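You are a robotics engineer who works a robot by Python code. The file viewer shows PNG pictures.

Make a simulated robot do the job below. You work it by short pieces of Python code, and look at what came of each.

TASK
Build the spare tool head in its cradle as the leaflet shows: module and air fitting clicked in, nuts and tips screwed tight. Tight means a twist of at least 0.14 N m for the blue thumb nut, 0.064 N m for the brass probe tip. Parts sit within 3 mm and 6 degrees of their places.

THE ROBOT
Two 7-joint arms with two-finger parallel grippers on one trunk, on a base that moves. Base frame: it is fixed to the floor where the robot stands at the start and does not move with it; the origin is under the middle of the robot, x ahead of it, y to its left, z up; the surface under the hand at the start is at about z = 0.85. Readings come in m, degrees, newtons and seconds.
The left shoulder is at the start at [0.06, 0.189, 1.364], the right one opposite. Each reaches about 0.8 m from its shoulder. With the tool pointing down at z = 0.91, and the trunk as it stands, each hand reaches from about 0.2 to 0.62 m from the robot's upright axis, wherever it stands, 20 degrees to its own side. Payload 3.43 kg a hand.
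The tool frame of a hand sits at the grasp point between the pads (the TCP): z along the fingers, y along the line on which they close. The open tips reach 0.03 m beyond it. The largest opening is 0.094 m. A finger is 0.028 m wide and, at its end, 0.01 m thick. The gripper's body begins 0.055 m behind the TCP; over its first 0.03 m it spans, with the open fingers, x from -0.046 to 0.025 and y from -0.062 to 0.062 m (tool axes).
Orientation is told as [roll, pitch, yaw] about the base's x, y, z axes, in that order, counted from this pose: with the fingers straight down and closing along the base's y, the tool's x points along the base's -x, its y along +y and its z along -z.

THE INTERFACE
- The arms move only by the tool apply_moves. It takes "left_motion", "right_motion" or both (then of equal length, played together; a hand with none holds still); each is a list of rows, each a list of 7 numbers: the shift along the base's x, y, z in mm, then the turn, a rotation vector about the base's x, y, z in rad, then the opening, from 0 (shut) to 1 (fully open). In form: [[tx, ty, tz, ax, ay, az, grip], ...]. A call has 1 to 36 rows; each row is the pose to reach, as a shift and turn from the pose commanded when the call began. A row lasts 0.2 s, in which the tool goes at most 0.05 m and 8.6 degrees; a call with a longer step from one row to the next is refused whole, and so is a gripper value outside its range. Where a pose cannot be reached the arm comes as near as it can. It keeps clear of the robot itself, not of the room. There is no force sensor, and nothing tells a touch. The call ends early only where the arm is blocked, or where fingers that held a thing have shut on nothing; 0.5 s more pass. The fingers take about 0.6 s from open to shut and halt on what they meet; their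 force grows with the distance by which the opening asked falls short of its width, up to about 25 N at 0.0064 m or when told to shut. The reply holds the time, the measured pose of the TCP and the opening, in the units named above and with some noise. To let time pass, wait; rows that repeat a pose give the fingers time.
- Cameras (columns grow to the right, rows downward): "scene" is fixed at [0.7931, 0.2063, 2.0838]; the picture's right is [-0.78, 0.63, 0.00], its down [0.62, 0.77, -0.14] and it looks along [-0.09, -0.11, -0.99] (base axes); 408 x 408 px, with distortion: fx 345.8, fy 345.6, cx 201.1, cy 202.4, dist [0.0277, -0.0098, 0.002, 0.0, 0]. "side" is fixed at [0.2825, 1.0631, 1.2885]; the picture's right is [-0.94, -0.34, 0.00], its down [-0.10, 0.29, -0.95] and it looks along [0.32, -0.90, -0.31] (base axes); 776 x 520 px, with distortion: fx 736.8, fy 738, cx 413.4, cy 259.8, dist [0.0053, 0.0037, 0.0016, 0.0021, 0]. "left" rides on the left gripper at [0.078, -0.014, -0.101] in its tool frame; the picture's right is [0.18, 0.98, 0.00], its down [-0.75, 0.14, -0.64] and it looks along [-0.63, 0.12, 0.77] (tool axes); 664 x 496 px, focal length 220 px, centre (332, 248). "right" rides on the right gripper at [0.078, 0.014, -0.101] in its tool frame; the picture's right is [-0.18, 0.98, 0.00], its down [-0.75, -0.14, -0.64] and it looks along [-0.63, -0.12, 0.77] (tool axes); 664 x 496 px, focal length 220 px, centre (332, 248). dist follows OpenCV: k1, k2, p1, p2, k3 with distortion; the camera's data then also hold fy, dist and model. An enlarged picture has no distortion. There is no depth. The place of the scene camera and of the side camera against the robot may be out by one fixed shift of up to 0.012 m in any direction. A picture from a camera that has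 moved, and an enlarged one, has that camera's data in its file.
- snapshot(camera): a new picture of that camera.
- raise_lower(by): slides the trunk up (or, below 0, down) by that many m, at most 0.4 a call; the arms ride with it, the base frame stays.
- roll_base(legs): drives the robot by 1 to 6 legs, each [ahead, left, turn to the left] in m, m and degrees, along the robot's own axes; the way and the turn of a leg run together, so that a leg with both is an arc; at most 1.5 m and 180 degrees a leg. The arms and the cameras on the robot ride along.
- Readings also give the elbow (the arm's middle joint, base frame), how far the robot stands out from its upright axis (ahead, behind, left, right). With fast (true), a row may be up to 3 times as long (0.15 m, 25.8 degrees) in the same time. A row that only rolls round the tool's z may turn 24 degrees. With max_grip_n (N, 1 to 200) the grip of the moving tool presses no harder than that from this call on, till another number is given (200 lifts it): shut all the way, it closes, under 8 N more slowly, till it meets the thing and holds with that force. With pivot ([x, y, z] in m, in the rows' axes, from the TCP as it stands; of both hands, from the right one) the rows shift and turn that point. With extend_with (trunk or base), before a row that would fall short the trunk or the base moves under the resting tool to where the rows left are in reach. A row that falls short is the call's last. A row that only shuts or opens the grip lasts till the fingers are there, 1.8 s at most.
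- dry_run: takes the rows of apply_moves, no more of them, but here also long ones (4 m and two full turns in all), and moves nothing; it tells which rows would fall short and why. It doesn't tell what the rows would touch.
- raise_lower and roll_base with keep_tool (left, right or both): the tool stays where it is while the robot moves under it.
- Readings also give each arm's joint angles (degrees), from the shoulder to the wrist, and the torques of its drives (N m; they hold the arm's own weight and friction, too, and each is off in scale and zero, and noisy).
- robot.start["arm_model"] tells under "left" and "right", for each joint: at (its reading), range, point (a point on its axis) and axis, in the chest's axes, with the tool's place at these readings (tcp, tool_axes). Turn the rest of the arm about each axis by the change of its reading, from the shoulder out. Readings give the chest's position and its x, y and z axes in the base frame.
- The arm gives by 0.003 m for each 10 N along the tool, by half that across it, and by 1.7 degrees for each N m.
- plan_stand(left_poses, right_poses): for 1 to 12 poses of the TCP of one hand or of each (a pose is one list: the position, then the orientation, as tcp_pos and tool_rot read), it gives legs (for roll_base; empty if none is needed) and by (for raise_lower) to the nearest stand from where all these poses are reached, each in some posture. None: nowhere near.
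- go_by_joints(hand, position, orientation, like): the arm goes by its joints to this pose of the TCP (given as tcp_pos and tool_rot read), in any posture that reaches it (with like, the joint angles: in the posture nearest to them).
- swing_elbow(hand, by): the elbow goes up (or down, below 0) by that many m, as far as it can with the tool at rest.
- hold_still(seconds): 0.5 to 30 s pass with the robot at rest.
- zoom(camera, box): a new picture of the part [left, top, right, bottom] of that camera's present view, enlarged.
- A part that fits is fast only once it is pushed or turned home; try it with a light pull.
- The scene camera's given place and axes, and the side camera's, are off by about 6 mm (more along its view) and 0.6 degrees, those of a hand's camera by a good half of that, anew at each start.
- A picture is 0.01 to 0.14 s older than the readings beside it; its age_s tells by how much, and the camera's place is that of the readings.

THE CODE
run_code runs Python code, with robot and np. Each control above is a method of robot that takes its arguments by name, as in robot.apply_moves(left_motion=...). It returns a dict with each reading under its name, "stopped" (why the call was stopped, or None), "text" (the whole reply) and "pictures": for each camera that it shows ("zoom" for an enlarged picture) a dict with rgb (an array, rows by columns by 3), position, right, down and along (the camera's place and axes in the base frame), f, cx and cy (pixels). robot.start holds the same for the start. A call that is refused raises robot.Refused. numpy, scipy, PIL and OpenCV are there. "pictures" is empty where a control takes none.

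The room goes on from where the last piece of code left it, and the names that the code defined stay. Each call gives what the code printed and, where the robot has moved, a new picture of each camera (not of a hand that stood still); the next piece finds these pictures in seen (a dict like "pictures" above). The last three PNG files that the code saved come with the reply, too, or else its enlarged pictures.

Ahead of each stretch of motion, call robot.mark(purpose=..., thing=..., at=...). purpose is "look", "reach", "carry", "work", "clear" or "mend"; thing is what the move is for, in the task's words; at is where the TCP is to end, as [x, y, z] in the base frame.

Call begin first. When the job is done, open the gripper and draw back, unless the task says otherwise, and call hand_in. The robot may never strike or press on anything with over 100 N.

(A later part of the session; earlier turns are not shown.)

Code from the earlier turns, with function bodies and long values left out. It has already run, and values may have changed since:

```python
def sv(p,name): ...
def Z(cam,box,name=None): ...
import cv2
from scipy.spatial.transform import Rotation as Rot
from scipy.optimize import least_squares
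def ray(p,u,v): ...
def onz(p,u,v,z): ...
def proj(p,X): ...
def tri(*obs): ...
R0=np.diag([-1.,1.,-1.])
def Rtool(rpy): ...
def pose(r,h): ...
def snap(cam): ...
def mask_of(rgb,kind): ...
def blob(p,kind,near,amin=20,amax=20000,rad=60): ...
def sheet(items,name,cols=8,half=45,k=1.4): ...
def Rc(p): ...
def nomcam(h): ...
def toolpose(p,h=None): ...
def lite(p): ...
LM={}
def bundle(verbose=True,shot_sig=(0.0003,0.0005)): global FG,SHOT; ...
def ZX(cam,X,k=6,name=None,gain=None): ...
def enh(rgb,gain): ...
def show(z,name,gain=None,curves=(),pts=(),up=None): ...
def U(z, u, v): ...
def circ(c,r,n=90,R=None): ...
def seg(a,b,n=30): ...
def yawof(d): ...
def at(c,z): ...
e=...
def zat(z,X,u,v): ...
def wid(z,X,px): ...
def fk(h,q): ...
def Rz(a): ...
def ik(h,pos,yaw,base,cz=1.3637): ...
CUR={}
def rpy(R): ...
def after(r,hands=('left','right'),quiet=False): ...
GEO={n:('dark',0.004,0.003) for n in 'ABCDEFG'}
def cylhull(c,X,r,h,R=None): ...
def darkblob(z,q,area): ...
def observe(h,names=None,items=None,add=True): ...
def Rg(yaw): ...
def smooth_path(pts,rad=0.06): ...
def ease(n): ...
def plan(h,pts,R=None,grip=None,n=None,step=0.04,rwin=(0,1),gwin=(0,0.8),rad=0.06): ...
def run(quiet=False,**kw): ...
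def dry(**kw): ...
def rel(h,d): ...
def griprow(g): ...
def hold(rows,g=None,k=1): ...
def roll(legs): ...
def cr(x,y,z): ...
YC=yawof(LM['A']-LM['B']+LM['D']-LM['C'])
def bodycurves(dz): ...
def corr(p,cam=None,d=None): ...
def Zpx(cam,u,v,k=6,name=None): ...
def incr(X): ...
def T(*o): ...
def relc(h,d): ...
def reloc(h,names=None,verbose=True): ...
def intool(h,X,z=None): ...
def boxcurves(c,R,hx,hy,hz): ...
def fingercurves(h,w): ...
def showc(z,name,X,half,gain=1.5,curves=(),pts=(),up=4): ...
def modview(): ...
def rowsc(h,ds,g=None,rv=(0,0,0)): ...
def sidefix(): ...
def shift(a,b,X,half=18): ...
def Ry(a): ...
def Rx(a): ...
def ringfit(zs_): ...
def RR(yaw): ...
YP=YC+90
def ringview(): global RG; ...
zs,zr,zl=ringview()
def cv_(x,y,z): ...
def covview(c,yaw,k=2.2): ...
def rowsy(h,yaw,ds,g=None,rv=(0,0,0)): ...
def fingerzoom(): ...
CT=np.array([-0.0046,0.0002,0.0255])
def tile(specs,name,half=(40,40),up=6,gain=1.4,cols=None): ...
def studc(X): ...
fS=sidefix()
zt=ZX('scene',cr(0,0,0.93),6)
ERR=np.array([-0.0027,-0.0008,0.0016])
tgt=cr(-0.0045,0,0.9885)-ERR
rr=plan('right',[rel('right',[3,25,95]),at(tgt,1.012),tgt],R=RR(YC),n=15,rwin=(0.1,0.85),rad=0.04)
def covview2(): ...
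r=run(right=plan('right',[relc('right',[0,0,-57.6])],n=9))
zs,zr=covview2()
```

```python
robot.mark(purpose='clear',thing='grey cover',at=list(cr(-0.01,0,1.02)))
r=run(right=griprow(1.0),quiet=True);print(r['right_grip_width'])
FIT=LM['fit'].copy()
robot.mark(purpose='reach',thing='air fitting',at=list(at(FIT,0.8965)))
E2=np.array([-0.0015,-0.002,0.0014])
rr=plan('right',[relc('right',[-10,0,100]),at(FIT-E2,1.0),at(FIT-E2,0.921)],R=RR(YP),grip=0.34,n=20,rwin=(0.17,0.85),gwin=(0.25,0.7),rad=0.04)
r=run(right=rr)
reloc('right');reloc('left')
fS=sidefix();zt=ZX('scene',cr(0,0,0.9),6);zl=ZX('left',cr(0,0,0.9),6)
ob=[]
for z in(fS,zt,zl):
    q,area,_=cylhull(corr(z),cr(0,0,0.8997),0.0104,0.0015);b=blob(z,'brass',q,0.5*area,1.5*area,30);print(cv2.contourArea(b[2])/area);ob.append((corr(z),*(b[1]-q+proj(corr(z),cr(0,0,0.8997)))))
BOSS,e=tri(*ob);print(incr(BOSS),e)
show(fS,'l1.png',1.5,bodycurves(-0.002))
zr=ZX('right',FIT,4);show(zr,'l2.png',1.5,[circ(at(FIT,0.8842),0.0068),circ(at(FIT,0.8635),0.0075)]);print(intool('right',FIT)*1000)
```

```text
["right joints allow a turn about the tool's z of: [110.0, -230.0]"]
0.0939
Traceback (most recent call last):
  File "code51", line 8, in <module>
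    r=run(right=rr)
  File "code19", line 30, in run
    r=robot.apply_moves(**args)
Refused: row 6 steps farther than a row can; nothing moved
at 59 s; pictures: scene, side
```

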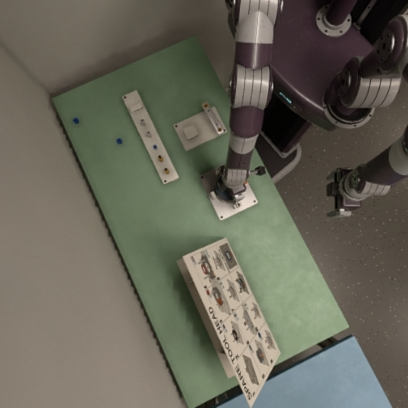

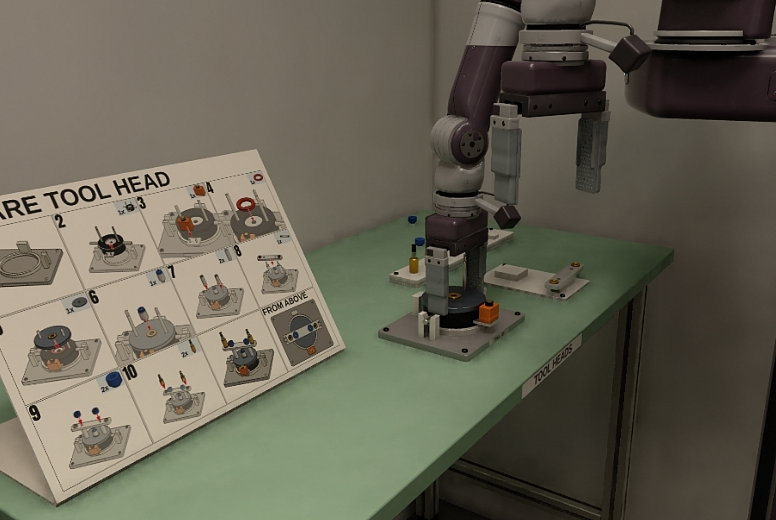

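```python
rr=plan('right',[relc('right',[-10,0,100]),at(FIT-E2,1.0),at(FIT-E2,0.921)],R=RR(YP),grip=0.34,rwin=(0.14,0.93),gwin=(0.25,0.7),rad=0.04);print(len(rr))
r=run(right=rr)
reloc('right');reloc('left')
fS=sidefix();zt=ZX('scene',cr(0,0,0.9),6);zl=ZX('left',cr(0,0,0.9),6)
def findcyl(zs_,X,kind,r_,h_):
    ob=[]
    for z in zs_:
        q,area,_=cylhull(corr(z),X,r_,h_);b=blob(z,kind,q,0.5*area,1.5*area,30)
        if b is None: print(z['cam'],'none');continue
        print(z['cam'],round(cv2.contourArea(b[2])/area,2),end='; ');ob.append((corr(z),*(b[1]-q+proj(corr(z),X))))
    Y,e=tri(*ob);print(Y,incr(Y),e);return Y
BOSS=findcyl((fS,zt,zl),cr(0,0,0.8997),'brass',0.0104,0.0015)
show(fS,'l1.png',1.5,bodycurves(-0.002))
zr=ZX('right',FIT,4);show(zr,'l2.png',1.5,[circ(at(FIT,0.8842),0.0068),circ(at(FIT,0.8635),0.0075)]);print(intool('right',FIT)*1000)
```

```text
21
["right joints allow a turn about the tool's z of: [240.0, -100.0]"]
right t 63.3 read [0.6796, -0.1947, 0.9213] [0.1, 0.3, 76.2] cam [ 0.6804 -0.1944  0.9207] [ 0.04  0.38 76.08] cmd [ 0.6816 -0.1918  0.921 ] w 0.0314
   q [-4.8, 66.4, 27.9, 70.3, -0.9, 15.5, -70.4] tq [0.53, -14.47, -7.86, -1.13, -0.03, -0.07, -0.01] chest [0.2164, -0.0389, 1.3622]
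right reloc ['fit', 'nut1'] [ 0.9  0.2 -0.1 -0.1 -0.1  1.3] res 2.9 tool [ 0.6797 -0.194   0.9209] cr [ 169.77 -250.27  920.91] [ 0.08  0.36 76.02]
left reloc ['A', 'D'] [ 1.2  0.7 -0.1 -0.5  0.8 -0.1] res 0.8 tool [0.4104 0.3159 1.1393] cr [-213.35  180.71 1139.26] [ -0.43   0.38 -41.8 ]
side 1.0; scene 0.94; left 0.97; [0.575  0.0888 0.9001] [  0.72  -0.64 900.09] [0.11, 0.09, 0.11]
[-0.496  -0.4358 39.0227]
at 63 s; pictures: scene, right, side, l1.png, l2.png
```

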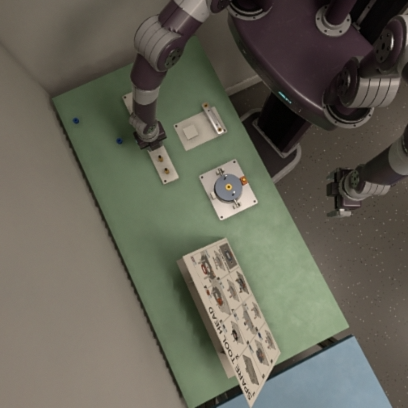

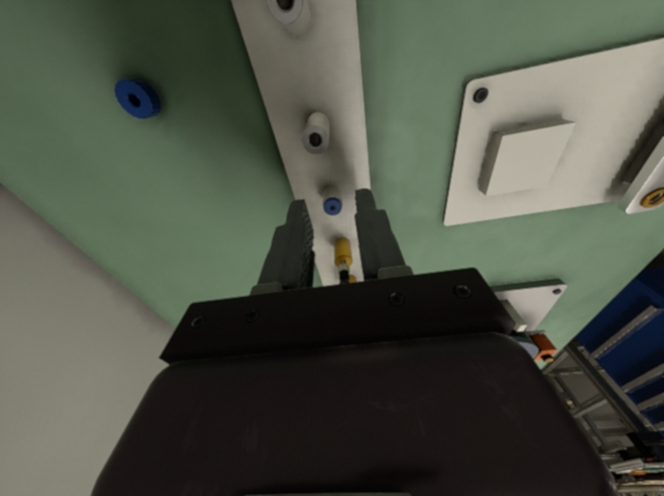

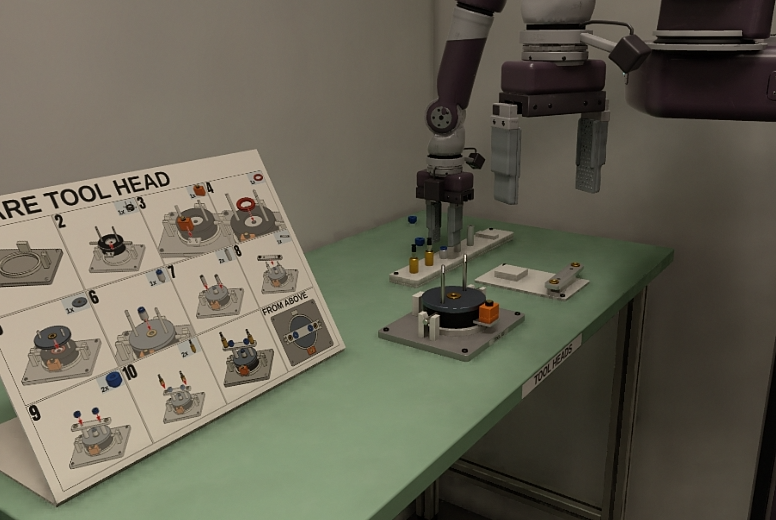

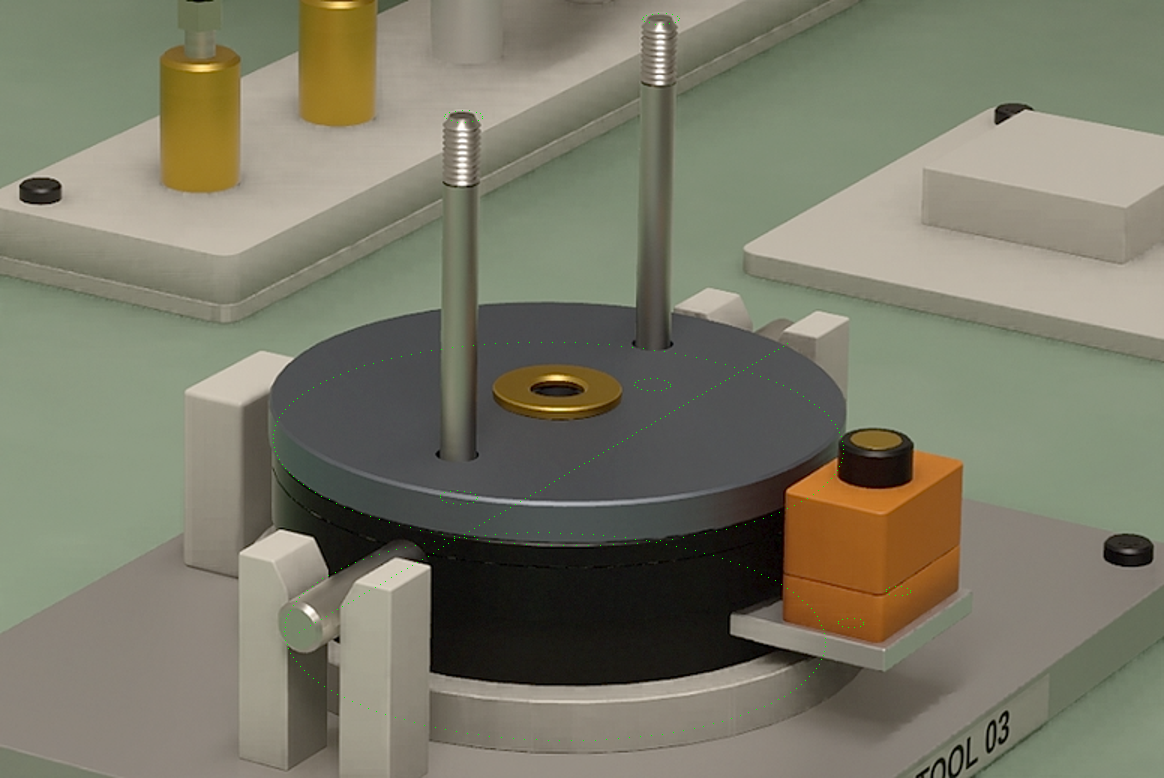

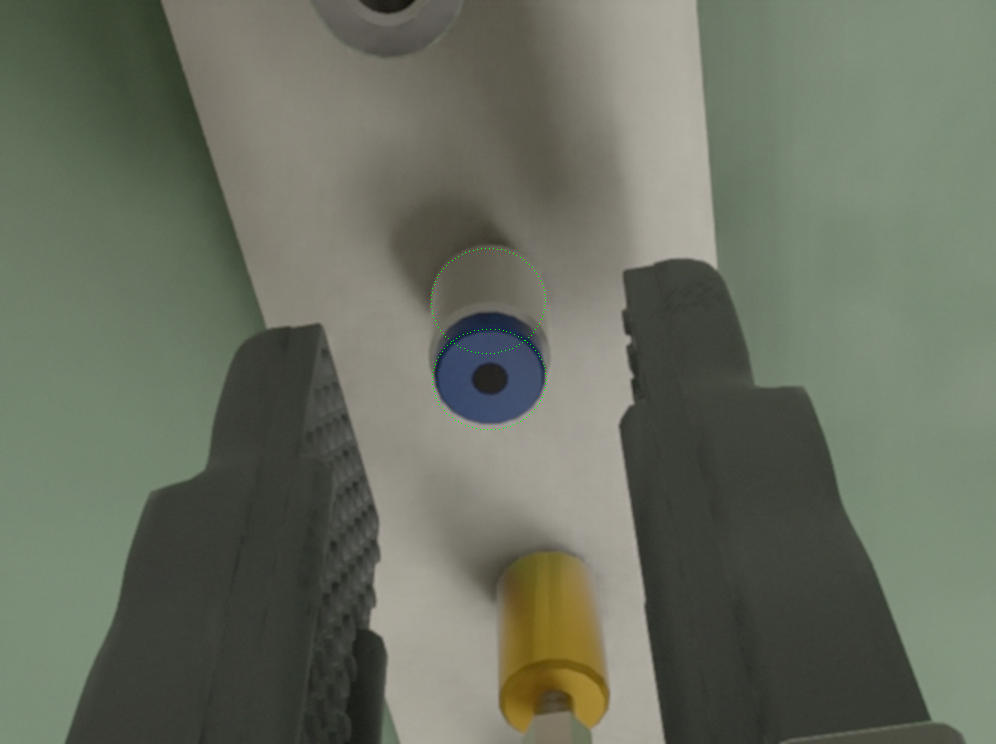

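```python
GEO.pop('fit')
r=run(right=hold(plan('right',[relc('right',[0.4,0.2,-24.3])],n=4),0))
zs=ZX('side',FIT,6);showc(zs,'l3.png',FIT,(140,110),1.5,fingercurves('right',r['right_grip_width']))
robot.mark(purpose='carry',thing='air fitting',at=list(at(BOSS,0.934)))
r=run(right=[[0,0,z,0,0,0,0] for z in (3,10,20,30)])
reloc('right')
t,R=CUR['right'];X=t+R@[0,0,0.025]
zs=ZX('side',X,6);zs=showc(zs,'l1.png',X,(140,110),1.5,fingercurves('right',r['right_grip_width']));zr=ZX('right',X,6);show(zr,'l2.png',1.5)
```

```text
["right joints allow a turn about the tool's z of: [240.0, -100.0]"]
right t 65.2 read [0.6801, -0.1956, 0.8987] [-0.5, 0.6, 76.2] cam [ 0.68   -0.1948  0.8979] [-0.38  0.56 76.08] cmd [ 0.6821 -0.1917  0.8967] w 0.0136
   q [-5.0, 70.9, 27.4, 66.7, -2.4, 14.8, -68.7] tq [0.06, -14.57, -7.75, -1.24, -0.07, -0.08, -0.01] chest [0.2164, -0.039, 1.3622]
["right joints allow a turn about the tool's z of: [240.0, -100.0]"]
right t 66.4 read [0.6794, -0.1956, 0.927] [-0.3, 0.6, 76.1] cam [ 0.6802 -0.1947  0.9274] [-0.36  0.62 76.18] cmd [ 0.6821 -0.1917  0.9267] w 0.0136
   q [-5.1, 65.0, 28.3, 71.2, -2.3, 15.2, -68.8] tq [0.5, -13.73, -8.49, -1.63, -0.08, 0.07, 0.01] chest [0.2162, -0.0389, 1.3622]
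right reloc ['B', 'nut1'] [ 1.3  0.   0.5 -0.3 -0.   2.9] res 0.9 tool [ 0.6791 -0.1939  0.927 ] cr [ 169.21 -250.33  927.03] [-0.27  0.58 76.05]
at 66 s; pictures: scene, right, side, l3.png, l1.png, l2.png
```

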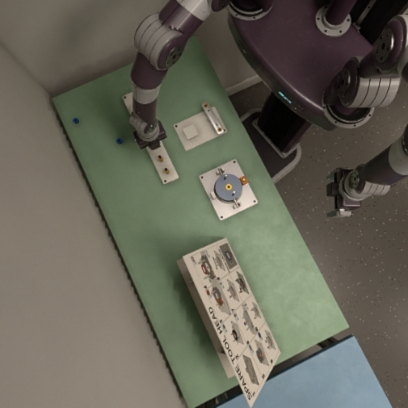

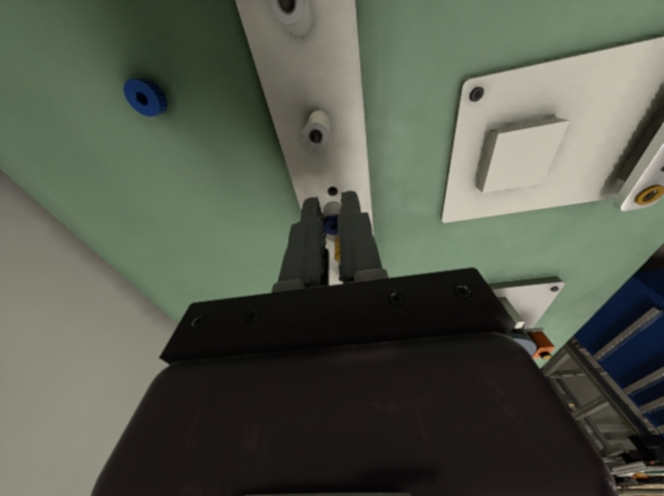

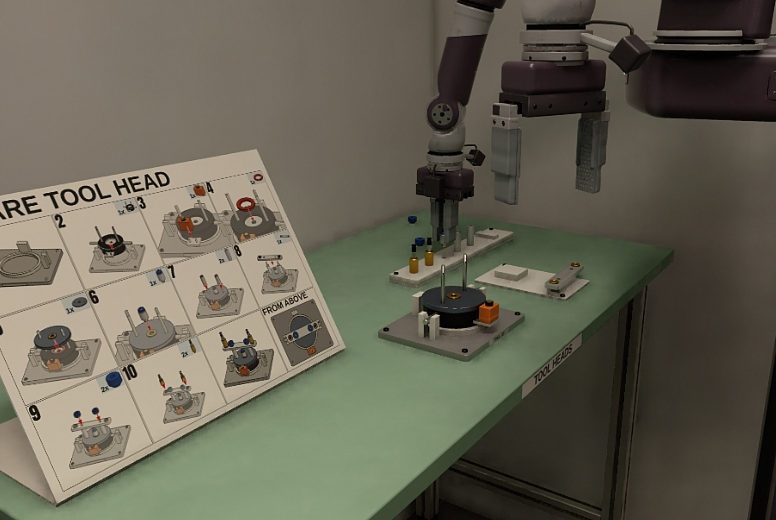

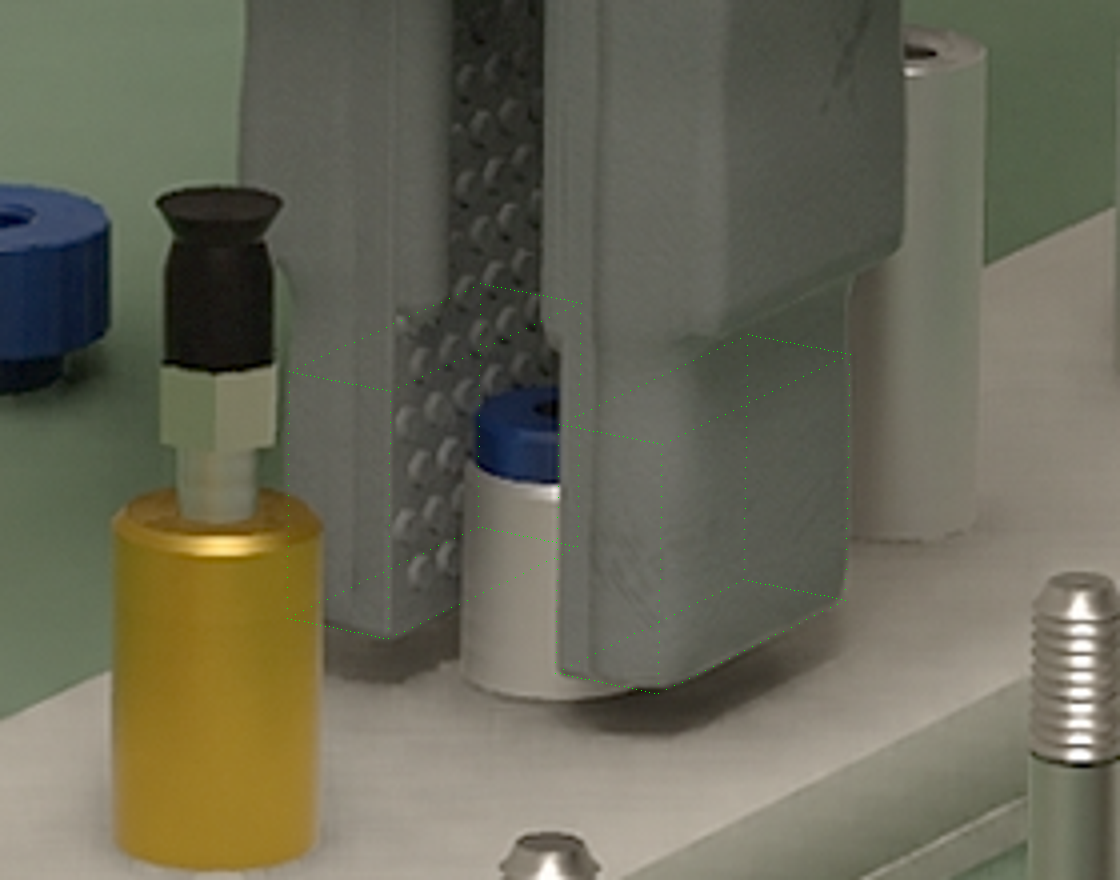

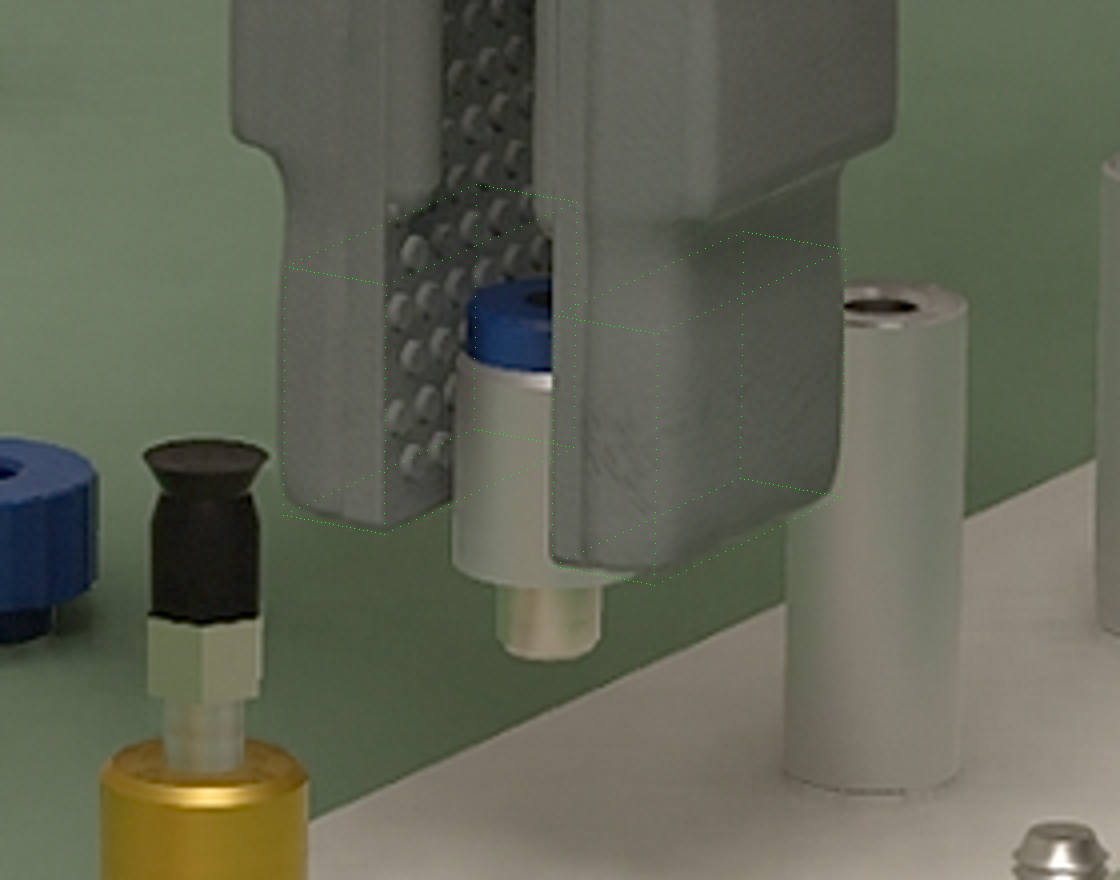

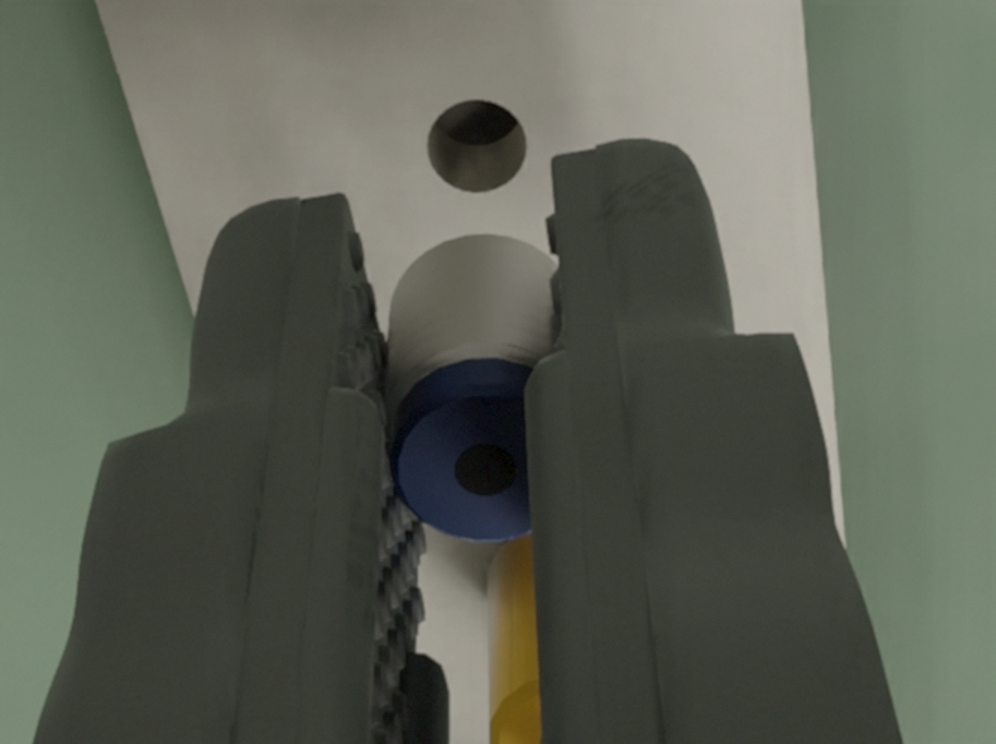

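```python
def sdist(P_,q):
    # signed distance of q to convex polygon
    H=cv2.convexHull(P_.astype(np.float32),returnPoints=False).ravel();A=P_[H];Bn=np.roll(A,-1,0);d=Bn-A;n=np.stack([d[:,1],-d[:,0]],1);n/=np.linalg.norm(n,axis=1)[:,None]+1e-12
    if ((A.mean(0)-A[0])@n[0])>0: n=-n
    return ((q-A)*n).sum(1).max()
def revfit(X0,obs,tilt_sig=0.03,label=''):
    def f(x):
        R=Rot.from_rotvec([x[3],x[4],0]).as_matrix();out=[]
        for z,(r_,z0,z1),pts in obs:
            c=corr(z)
            for uv in pts:
                q=np.array(U(z,*uv)[1:])
                if r_==0: out+=list(proj(c,x[:3]+R[:,2]*z0/1000)-q);continue
                P_=proj(c,np.vstack([circ(x[:3]+R[:,2]*zz/1000,r_/1000,72,R) for zz in {z0,z1}]));out.append(sdist(P_,q))
        return np.r_[out,x[3:]/tilt_sig]
    s=least_squares(f,np.r_[X0,0,0],x_scale=[1e-3]*3+[0.05]*2,loss='soft_l1');n=Rot.from_rotvec([s.x[3],s.x[4],0]).as_matrix()[:,2]
    print(label,'origin cr',incr(s.x[:3]),'axis lean cr deg',np.degrees((Rz(-YC)@n)[:2]).round(2),'in tool',(intool('right',s.x[:3])*1000).round(2),'axis tool',(n@CUR['right'][1]).round(4),'res',s.fun[:-2].round(1));return s.x[:3],n
Xf,nf=revfit(t+R@[0,0,0.0345],[(zs,(7.5,0,16.2),[(456,380),(453,550),(480,581),(620,581)]),(zs,(4,-6,0),[(497,610),(497,635),(602,605),(600,635)]),(zs,(6.5,16.2,20.7),[(545,278),(468,330)]),
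   (zr,(7.5,0,16.2),[(483,234),(420,254),(390,310),(545,252)]),(zr,(0,20.7,0),[(485,469)]),(zr,(6.5,16.2,20.7),[(485,541),(483,358)])])
print(zat(zs,Xf,548,646)-Xf[2])
```

```text
origin cr [ 169.54 -249.62  892.54] axis lean cr deg [-0.48  0.69] in tool [-1.06 -0.16 34.48] axis tool [-0.0019  0.0038 -1.    ] res [ 0.8  1.  -0.2 -1.2  1.1  1.  -0.6 -1.   1.7  1.2  0.5  0.3 -2.1  2.2 -0.2 -0.  -0.6 -0.6]
-0.0066442051116413214
at 66 s; pictures: none, as the robot has not moved
```

```python
FT=np.array([-0.001,-0.00015,0.0345])
ERR=np.array([-0.0027,-0.0012,0.0016])
tgt=cr(0.00055,-0.0016,0.9455)-ERR
rr=plan('right',[rel('right',[-8,25,85]),at(tgt,1.025),tgt],R=Rx(0.25)@Ry(-0.3)@RR(YP),n=16,rad=0.035)
r=run(right=rr)
reloc('right');reloc('left')
def partview(PT_,prof,extra=(),dz=0.0,left=True):
    t,R=CUR['right'];X=t+R@PT_;Rv=R@R0
    cv=[circ(X+Rv[:,2]*zz/1000,r_/1000,40,Rv) for r_,zz in prof]+list(extra)
    zs=showc(ZX('side',X,6),'l1.png',X+[0,0,dz],(100,80),1.5,cv+fingercurves('right',r['right_grip_width']),up=5);zr=ZX('right',X,6);show(zr,'l2.png',1.5,cv)
    zl=showc(ZX('left',X,6),'l3.png',X,(100,80),1.5,cv,up=5) if left else None
    print('part origin',incr(X),'lowest',incr(X+Rv[:,2]*min(p[1] for p in prof)/1000));return zs,zr,zl
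FPROF=[(7.5,0),(7.5,16.2),(6.5,20.7),(4,-6),(3.3,-6.8)]
def bossc(): return [circ(at(BOSS,0.9008),0.0104),circ(at(BOSS,0.9008),0.0046,40)]
zs,zr,zl=partview(FT,FPROF,bossc())
```

```text
["right joints allow a turn about the tool's z of: [200.0, -140.0]"]
right t 69.9 read [0.5772, 0.0871, 0.9453] [-0.5, 0.1, 76.1] cam [0.5764 0.086  0.9442] [-0.44  0.05 76.07] cmd [0.5773 0.0891 0.9439] w 0.0136
   q [-46.2, 65.4, 25.9, 67.0, -1.0, 21.4, -28.9] tq [0.74, -15.11, -8.6, -1.69, 0.02, -0.06, -0.07] chest [0.2153, -0.0376, 1.362]
right reloc ['A', 'B', 'C'] [ 0.4  1.8  0.5 -0.5  0.6 -0.3] res 0.6 tool [0.5767 0.0878 0.9449] cr [  2.56  -1.25 944.94] [-0.44  0.02 76.1 ]
left reloc ['A', 'D'] [ 2.6  1.2 -0.  -0.8  1.1 -0.1] res 0.7 tool [0.4102 0.3164 1.1392] cr [-213.67  181.04 1139.17] [ -0.42   0.36 -41.76]
part origin [  2.98  -0.27 910.44] lowest [  3.03  -0.27 903.64]
at 70 s; pictures: scene, right, side, l1.png, l2.png, l3.png
```

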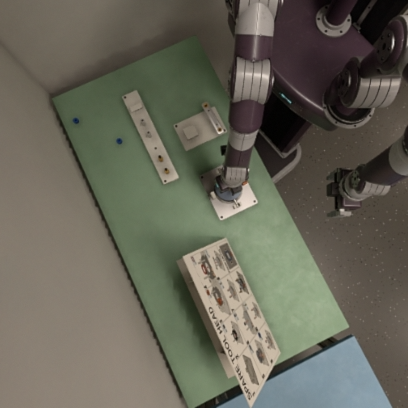

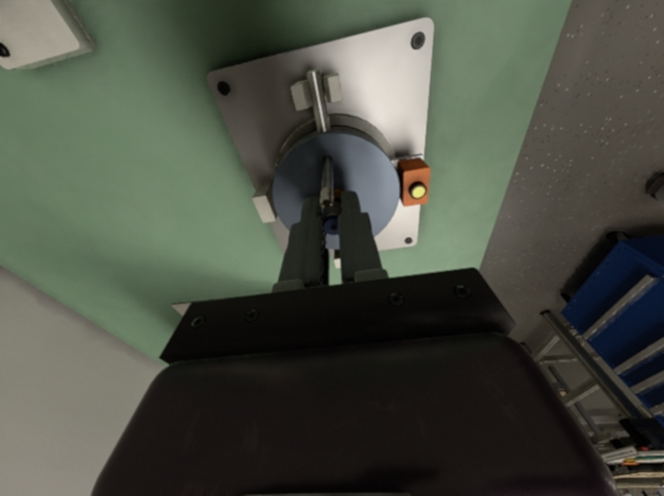

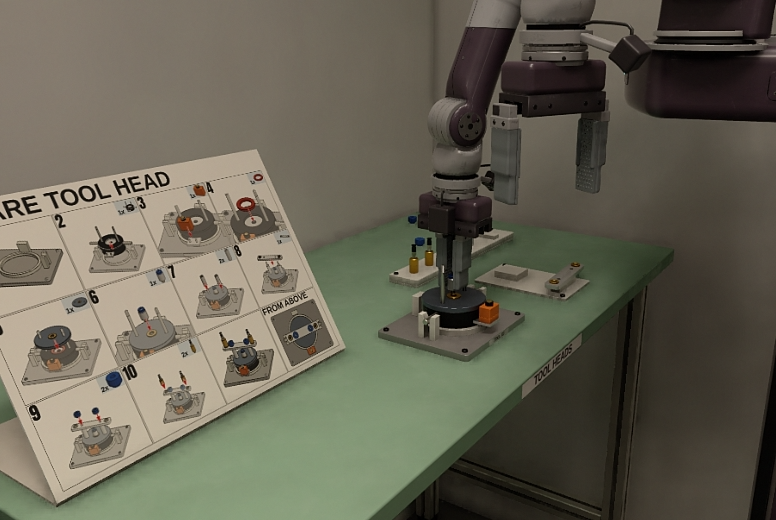

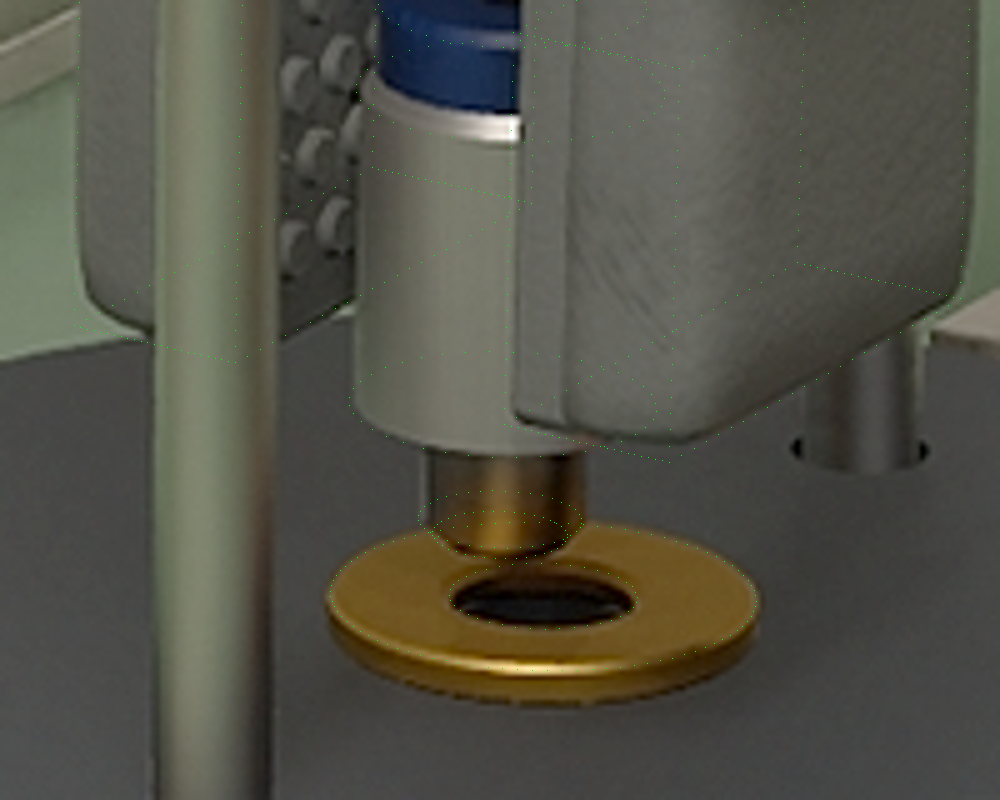

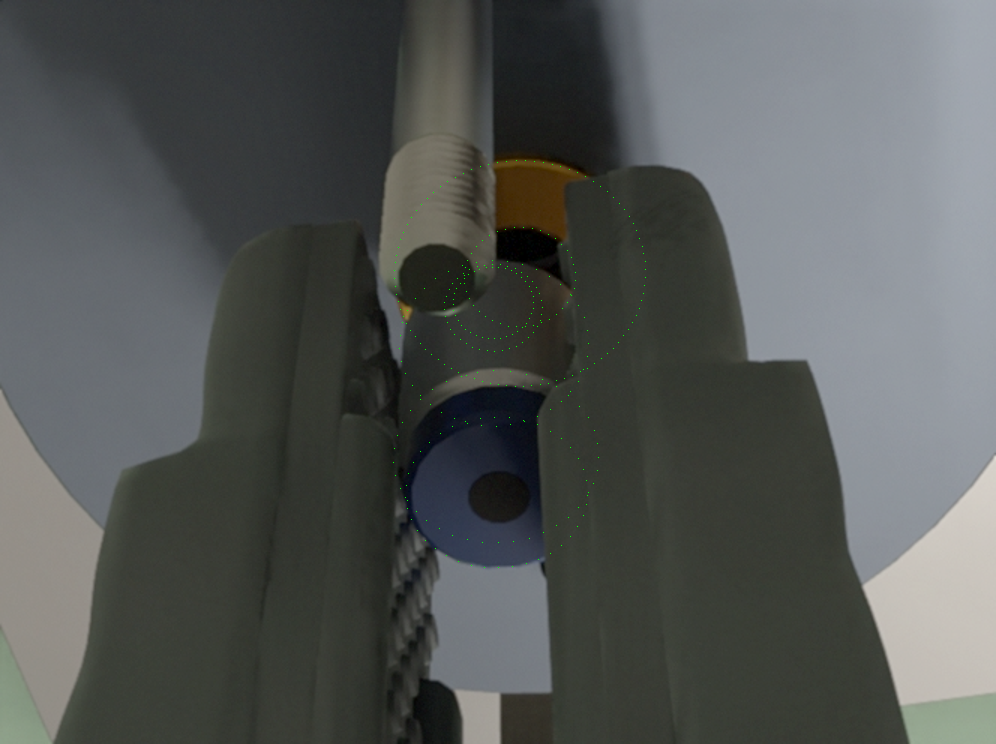

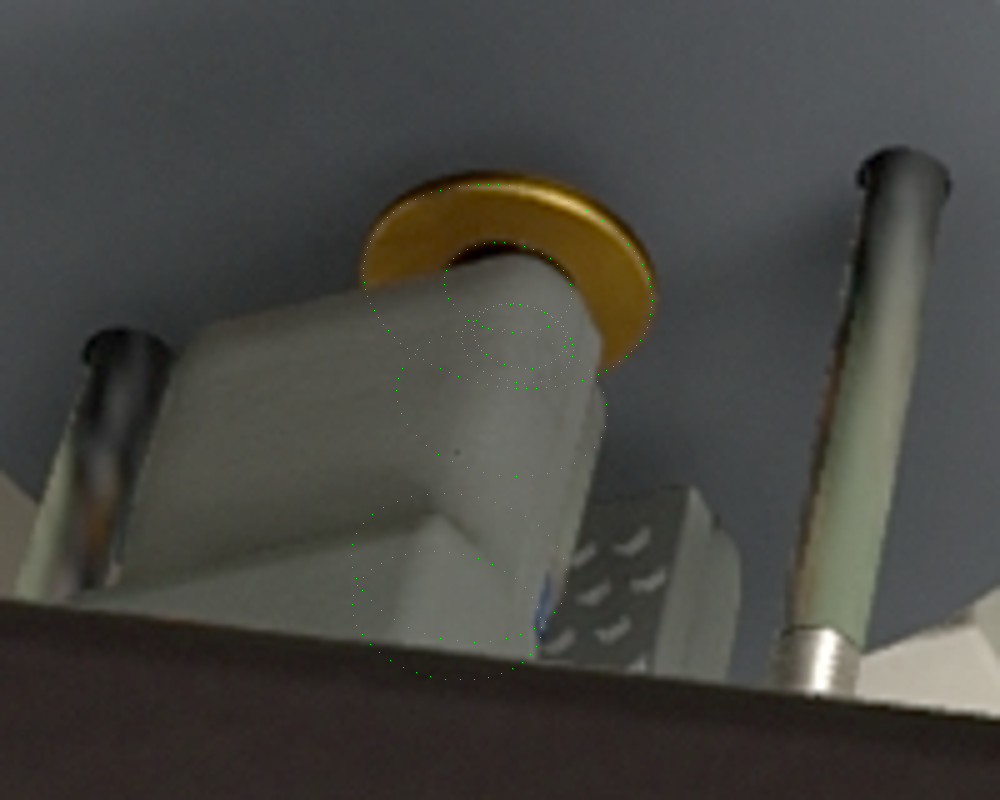

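```python
r=run(right=rowsc('right',[(-2.0,-0.35,-1),(-2.0,-0.35,-2.2)]))
reloc('right');zs,zr,zl=partview(FT,FPROF,bossc(),left=False)
```

```text
["right joints allow a turn about the tool's z of: [200.0, -140.0]"]
right t 70.6 read [0.5739, 0.0877, 0.9444] [-0.4, 0.1, 76.0] cam [0.5728 0.0868 0.9436] [-0.46  0.1  76.1 ] cmd [0.5753 0.0892 0.9417] w 0.0136
   q [-46.5, 65.4, 26.1, 67.1, -1.0, 21.0, -28.6] tq [0.61, -14.6, -8.67, -1.88, 0.06, -0.02, -0.09] chest [0.2152, -0.0377, 1.362]
right reloc ['A', 'B', 'C'] [-0.4  0.9  1.  -0.5  0.1 -0. ] res 0.5 tool [0.5737 0.0879 0.9434] cr [ -0.36  -1.85 943.44] [-0.46  0.07 76.1 ]
part origin [  0.07  -0.89 908.94] lowest [  0.12  -0.9  902.14]
at 71 s; pictures: scene, side, l1.png, l2.png
```

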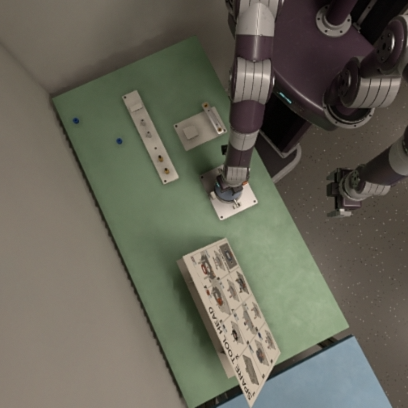

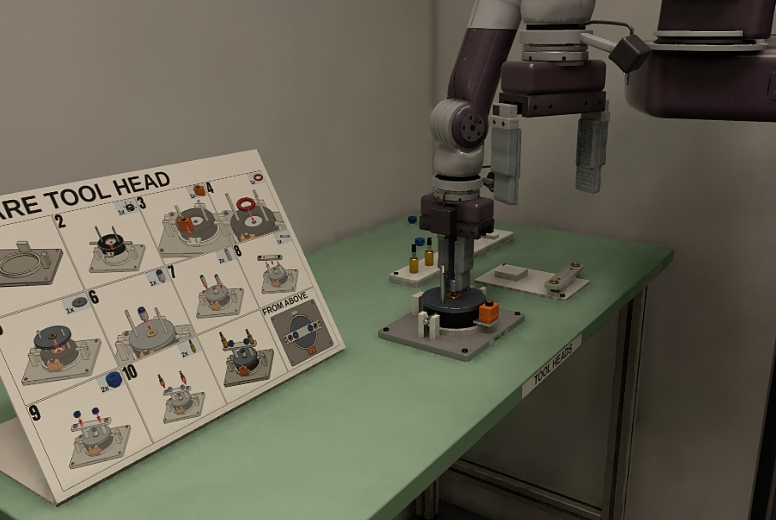

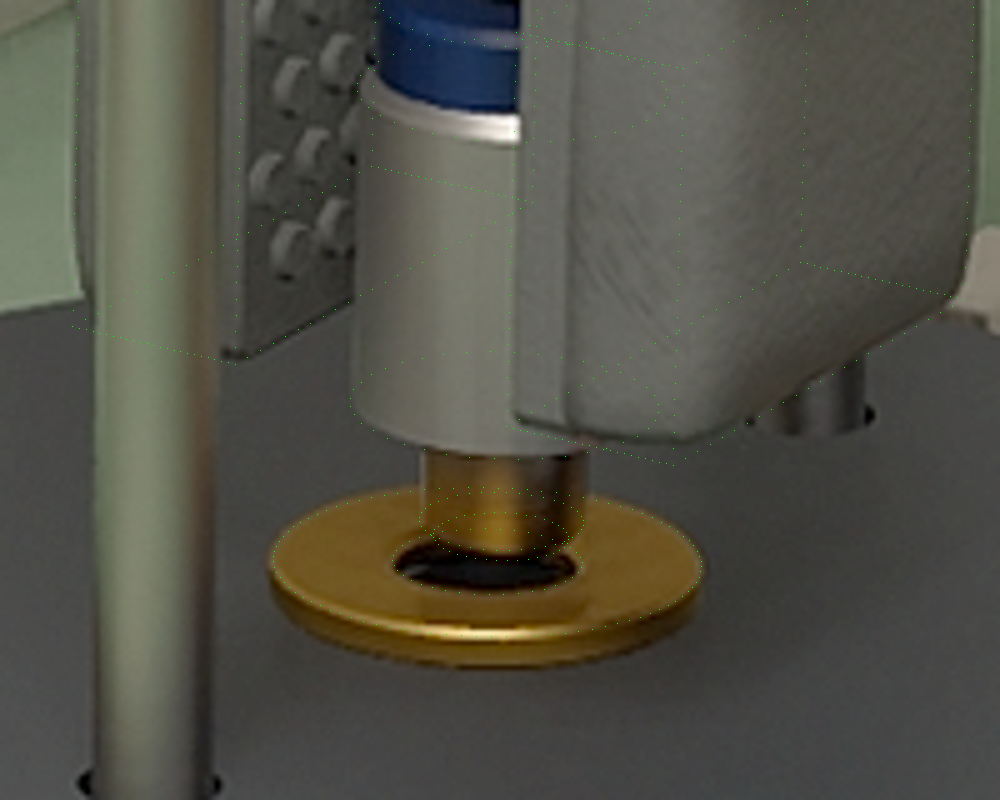

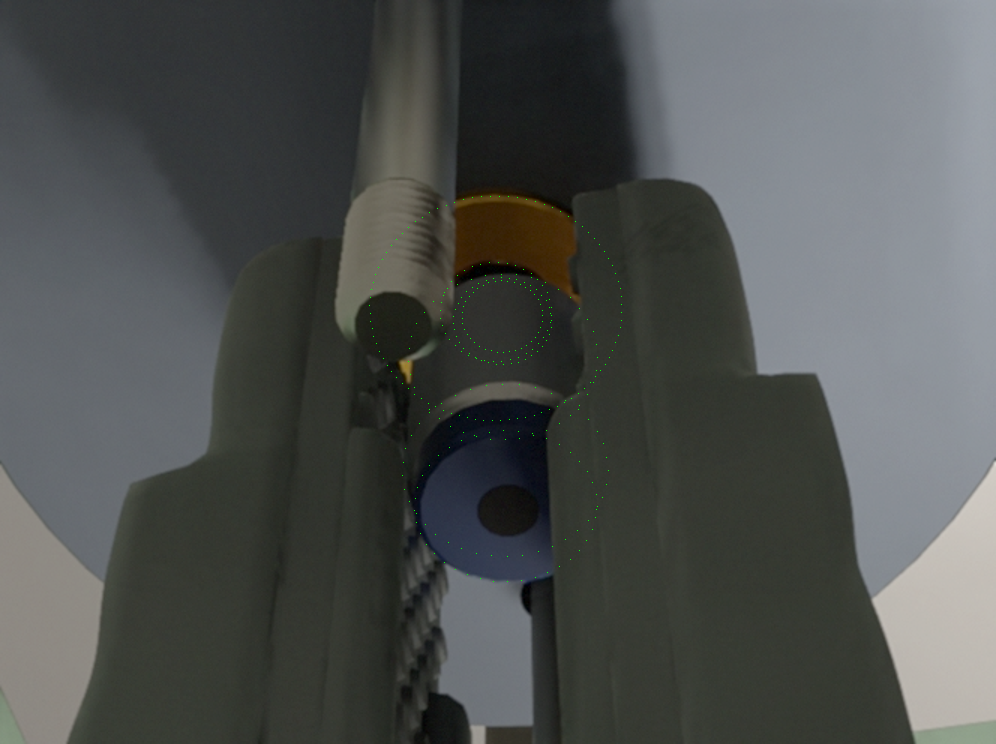

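```python
robot.mark(purpose='work',thing='air fitting',at=list(at(BOSS,0.9353)))
r=run(right=rowsc('right',[(0.3,0.1,-0.4),(0.55,0.2,-1.0),(0.55,0.2,-3),(0.55,0.2,-5.5),(0.55,0.2,-8)]))
reloc('right');zs,zr,zl=partview(FT,FPROF,bossc(),left=False)
```

```text
["right joints allow a turn about the tool's z of: [200.0, -140.0]"]
right t 71.9 read [0.5747, 0.0857, 0.9359] [-0.5, 0.0, 76.1] cam [0.5745 0.0871 0.9357] [-0.46  0.02 76.15] cmd [0.5759 0.0893 0.9337] w 0.0136
   q [-46.4, 66.8, 26.0, 66.2, -1.0, 20.7, -28.7] tq [0.67, -13.05, -7.43, -0.87, 0.07, 0.51, -0.06] chest [0.2152, -0.0376, 1.3621]
right reloc ['A', 'B', 'C'] [ 0.5  0.3 -0.3 -0.3  0.1  0.5] res 0.7 tool [0.5741 0.0874 0.9362] cr [  0.13  -2.22 936.17] [-0.44  0.   76.13]
part origin [  0.55  -1.22 901.67] lowest [  0.6   -1.22 894.87]
at 72 s; pictures: scene, right, side, l1.png, l2.png
```

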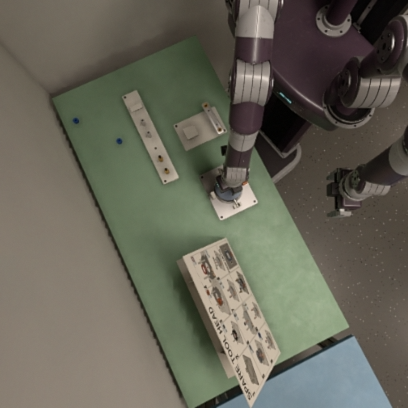

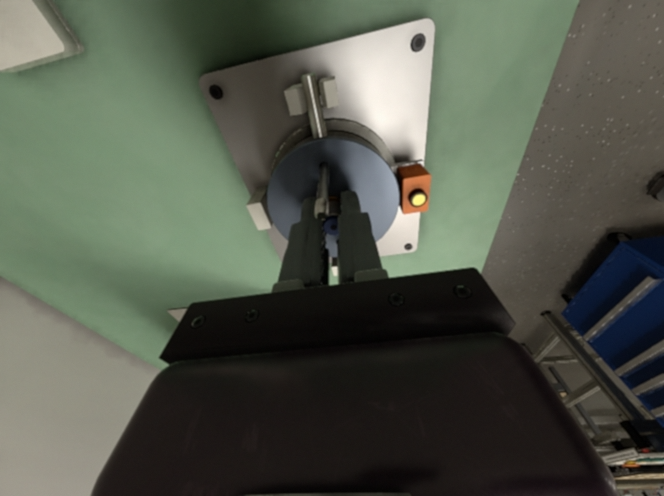

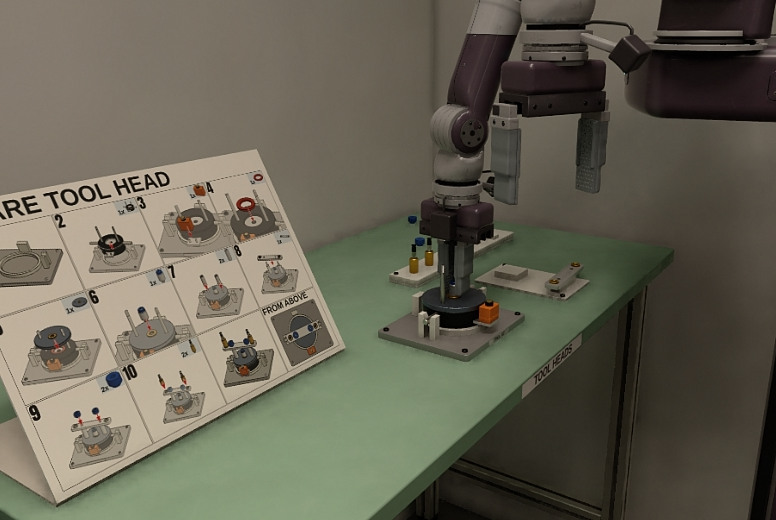

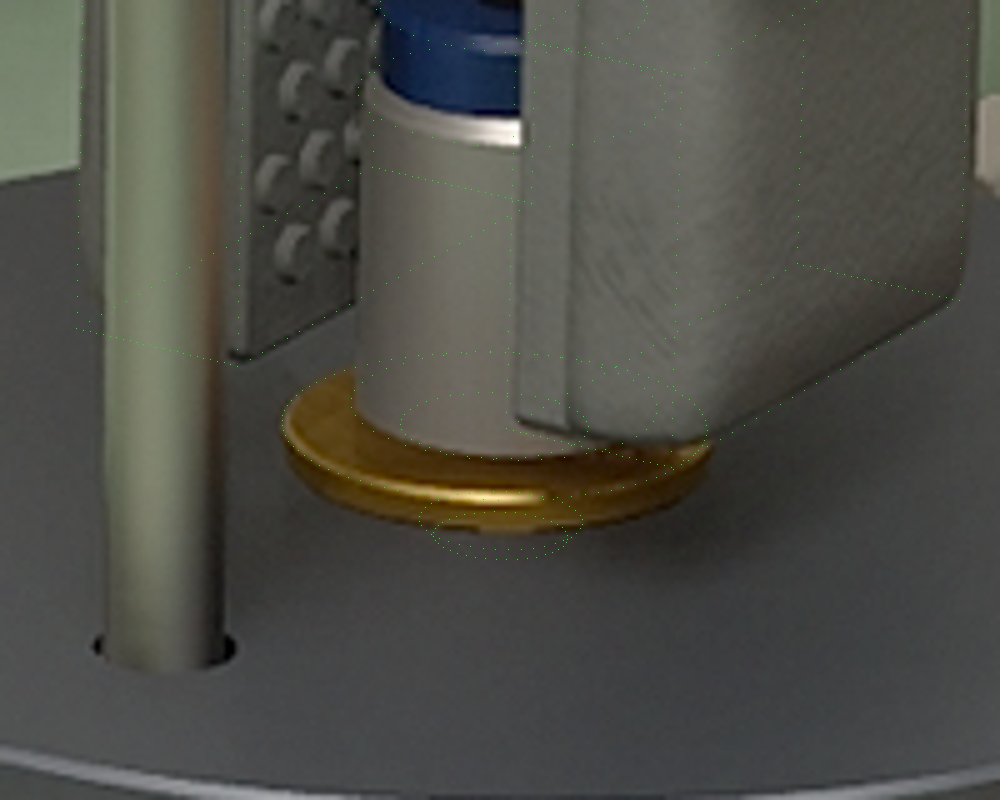

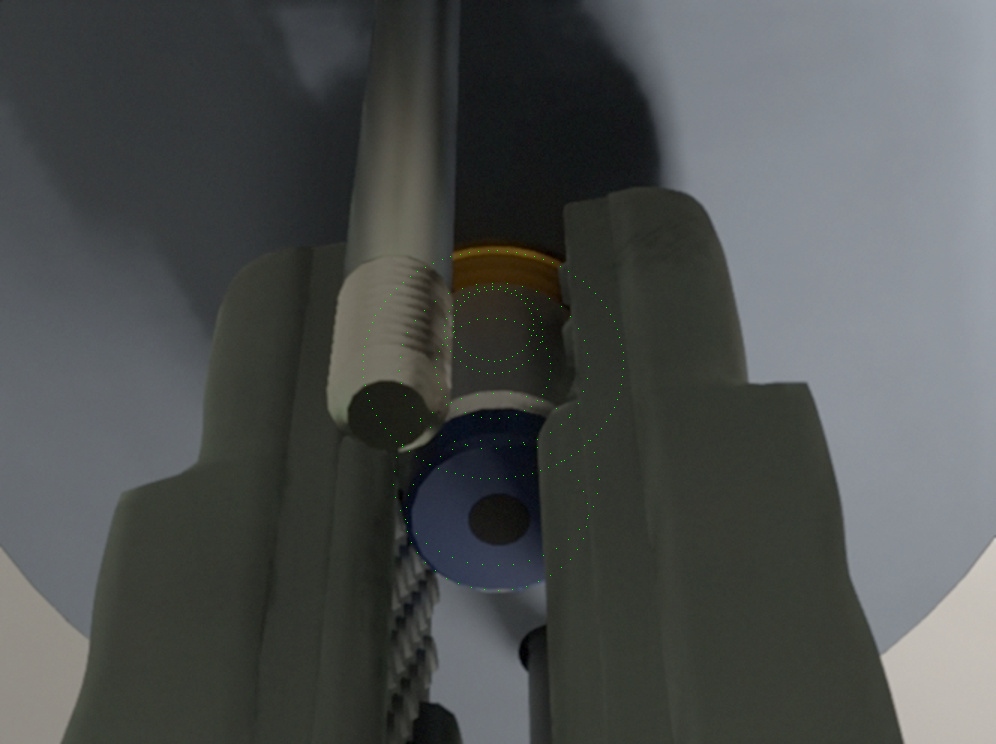

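```python
f0=sidefix()
r=run(right=rowsc('right',[(0,0.2,-1.8),(0,0.3,-3.8),(0,0.3,-5.5)]))
f1=sidefix();PT={'cap':(at(BOSS,0.918)+Rz(YC)@[0.004,0.003,0],(9,14)),'cover':(cr(-0.02,0.042,0.896),(25,16)),'boss':(cr(0.004,0.009,0.9005),(16,6)),'stud':(cr(0,0.031,0.95),(12,22)),'finger':(cr(-0.015,0,0.907),16),'module':(cr(-0.059,0,0.895),30)}
print({k:shift(f0,f1,*v) for k,v in PT.items()})
reloc('right');zs,zr,zl=partview(FT,FPROF,bossc(),left=False)
```

```text
["right joints allow a turn about the tool's z of: [200.0, -140.0]"]
right t 72.6 read [0.575, 0.0867, 0.9368] [-0.5, 0.0, 76.1] cam [0.5749 0.0858 0.9354] [-0.48 -0.01 76.02] cmd [0.576  0.0896 0.9282] w 0.0136
   q [-46.5, 67.3, 25.7, 65.6, -1.1, 21.1, -28.6] tq [0.68, -8.44, -4.96, -0.91, -0.02, -0.36, -0.01] chest [0.2142, -0.0395, 1.3618]
{'cap': (-0.51, -0.85, 0.95), 'cover': (-0.22, -0.0, 1.0), 'boss': (0.07, 0.04, 0.8), 'stud': (0.03, -0.0, 0.99), 'finger': (-0.48, -0.94, 0.99), 'module': (0.03, -0.01, 1.0)}
right reloc ['A', 'B', 'C'] [ 1.2  1.   1.  -0.3  1.  -0.6] res 0.8 tool [0.5744 0.0877 0.9354] cr [  0.35  -1.84 935.37] [-0.47 -0.04 76.09]
part origin [  0.78  -0.82 900.87] lowest [  0.84  -0.82 894.07]
at 73 s; pictures: scene, side, l1.png, l2.png
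```

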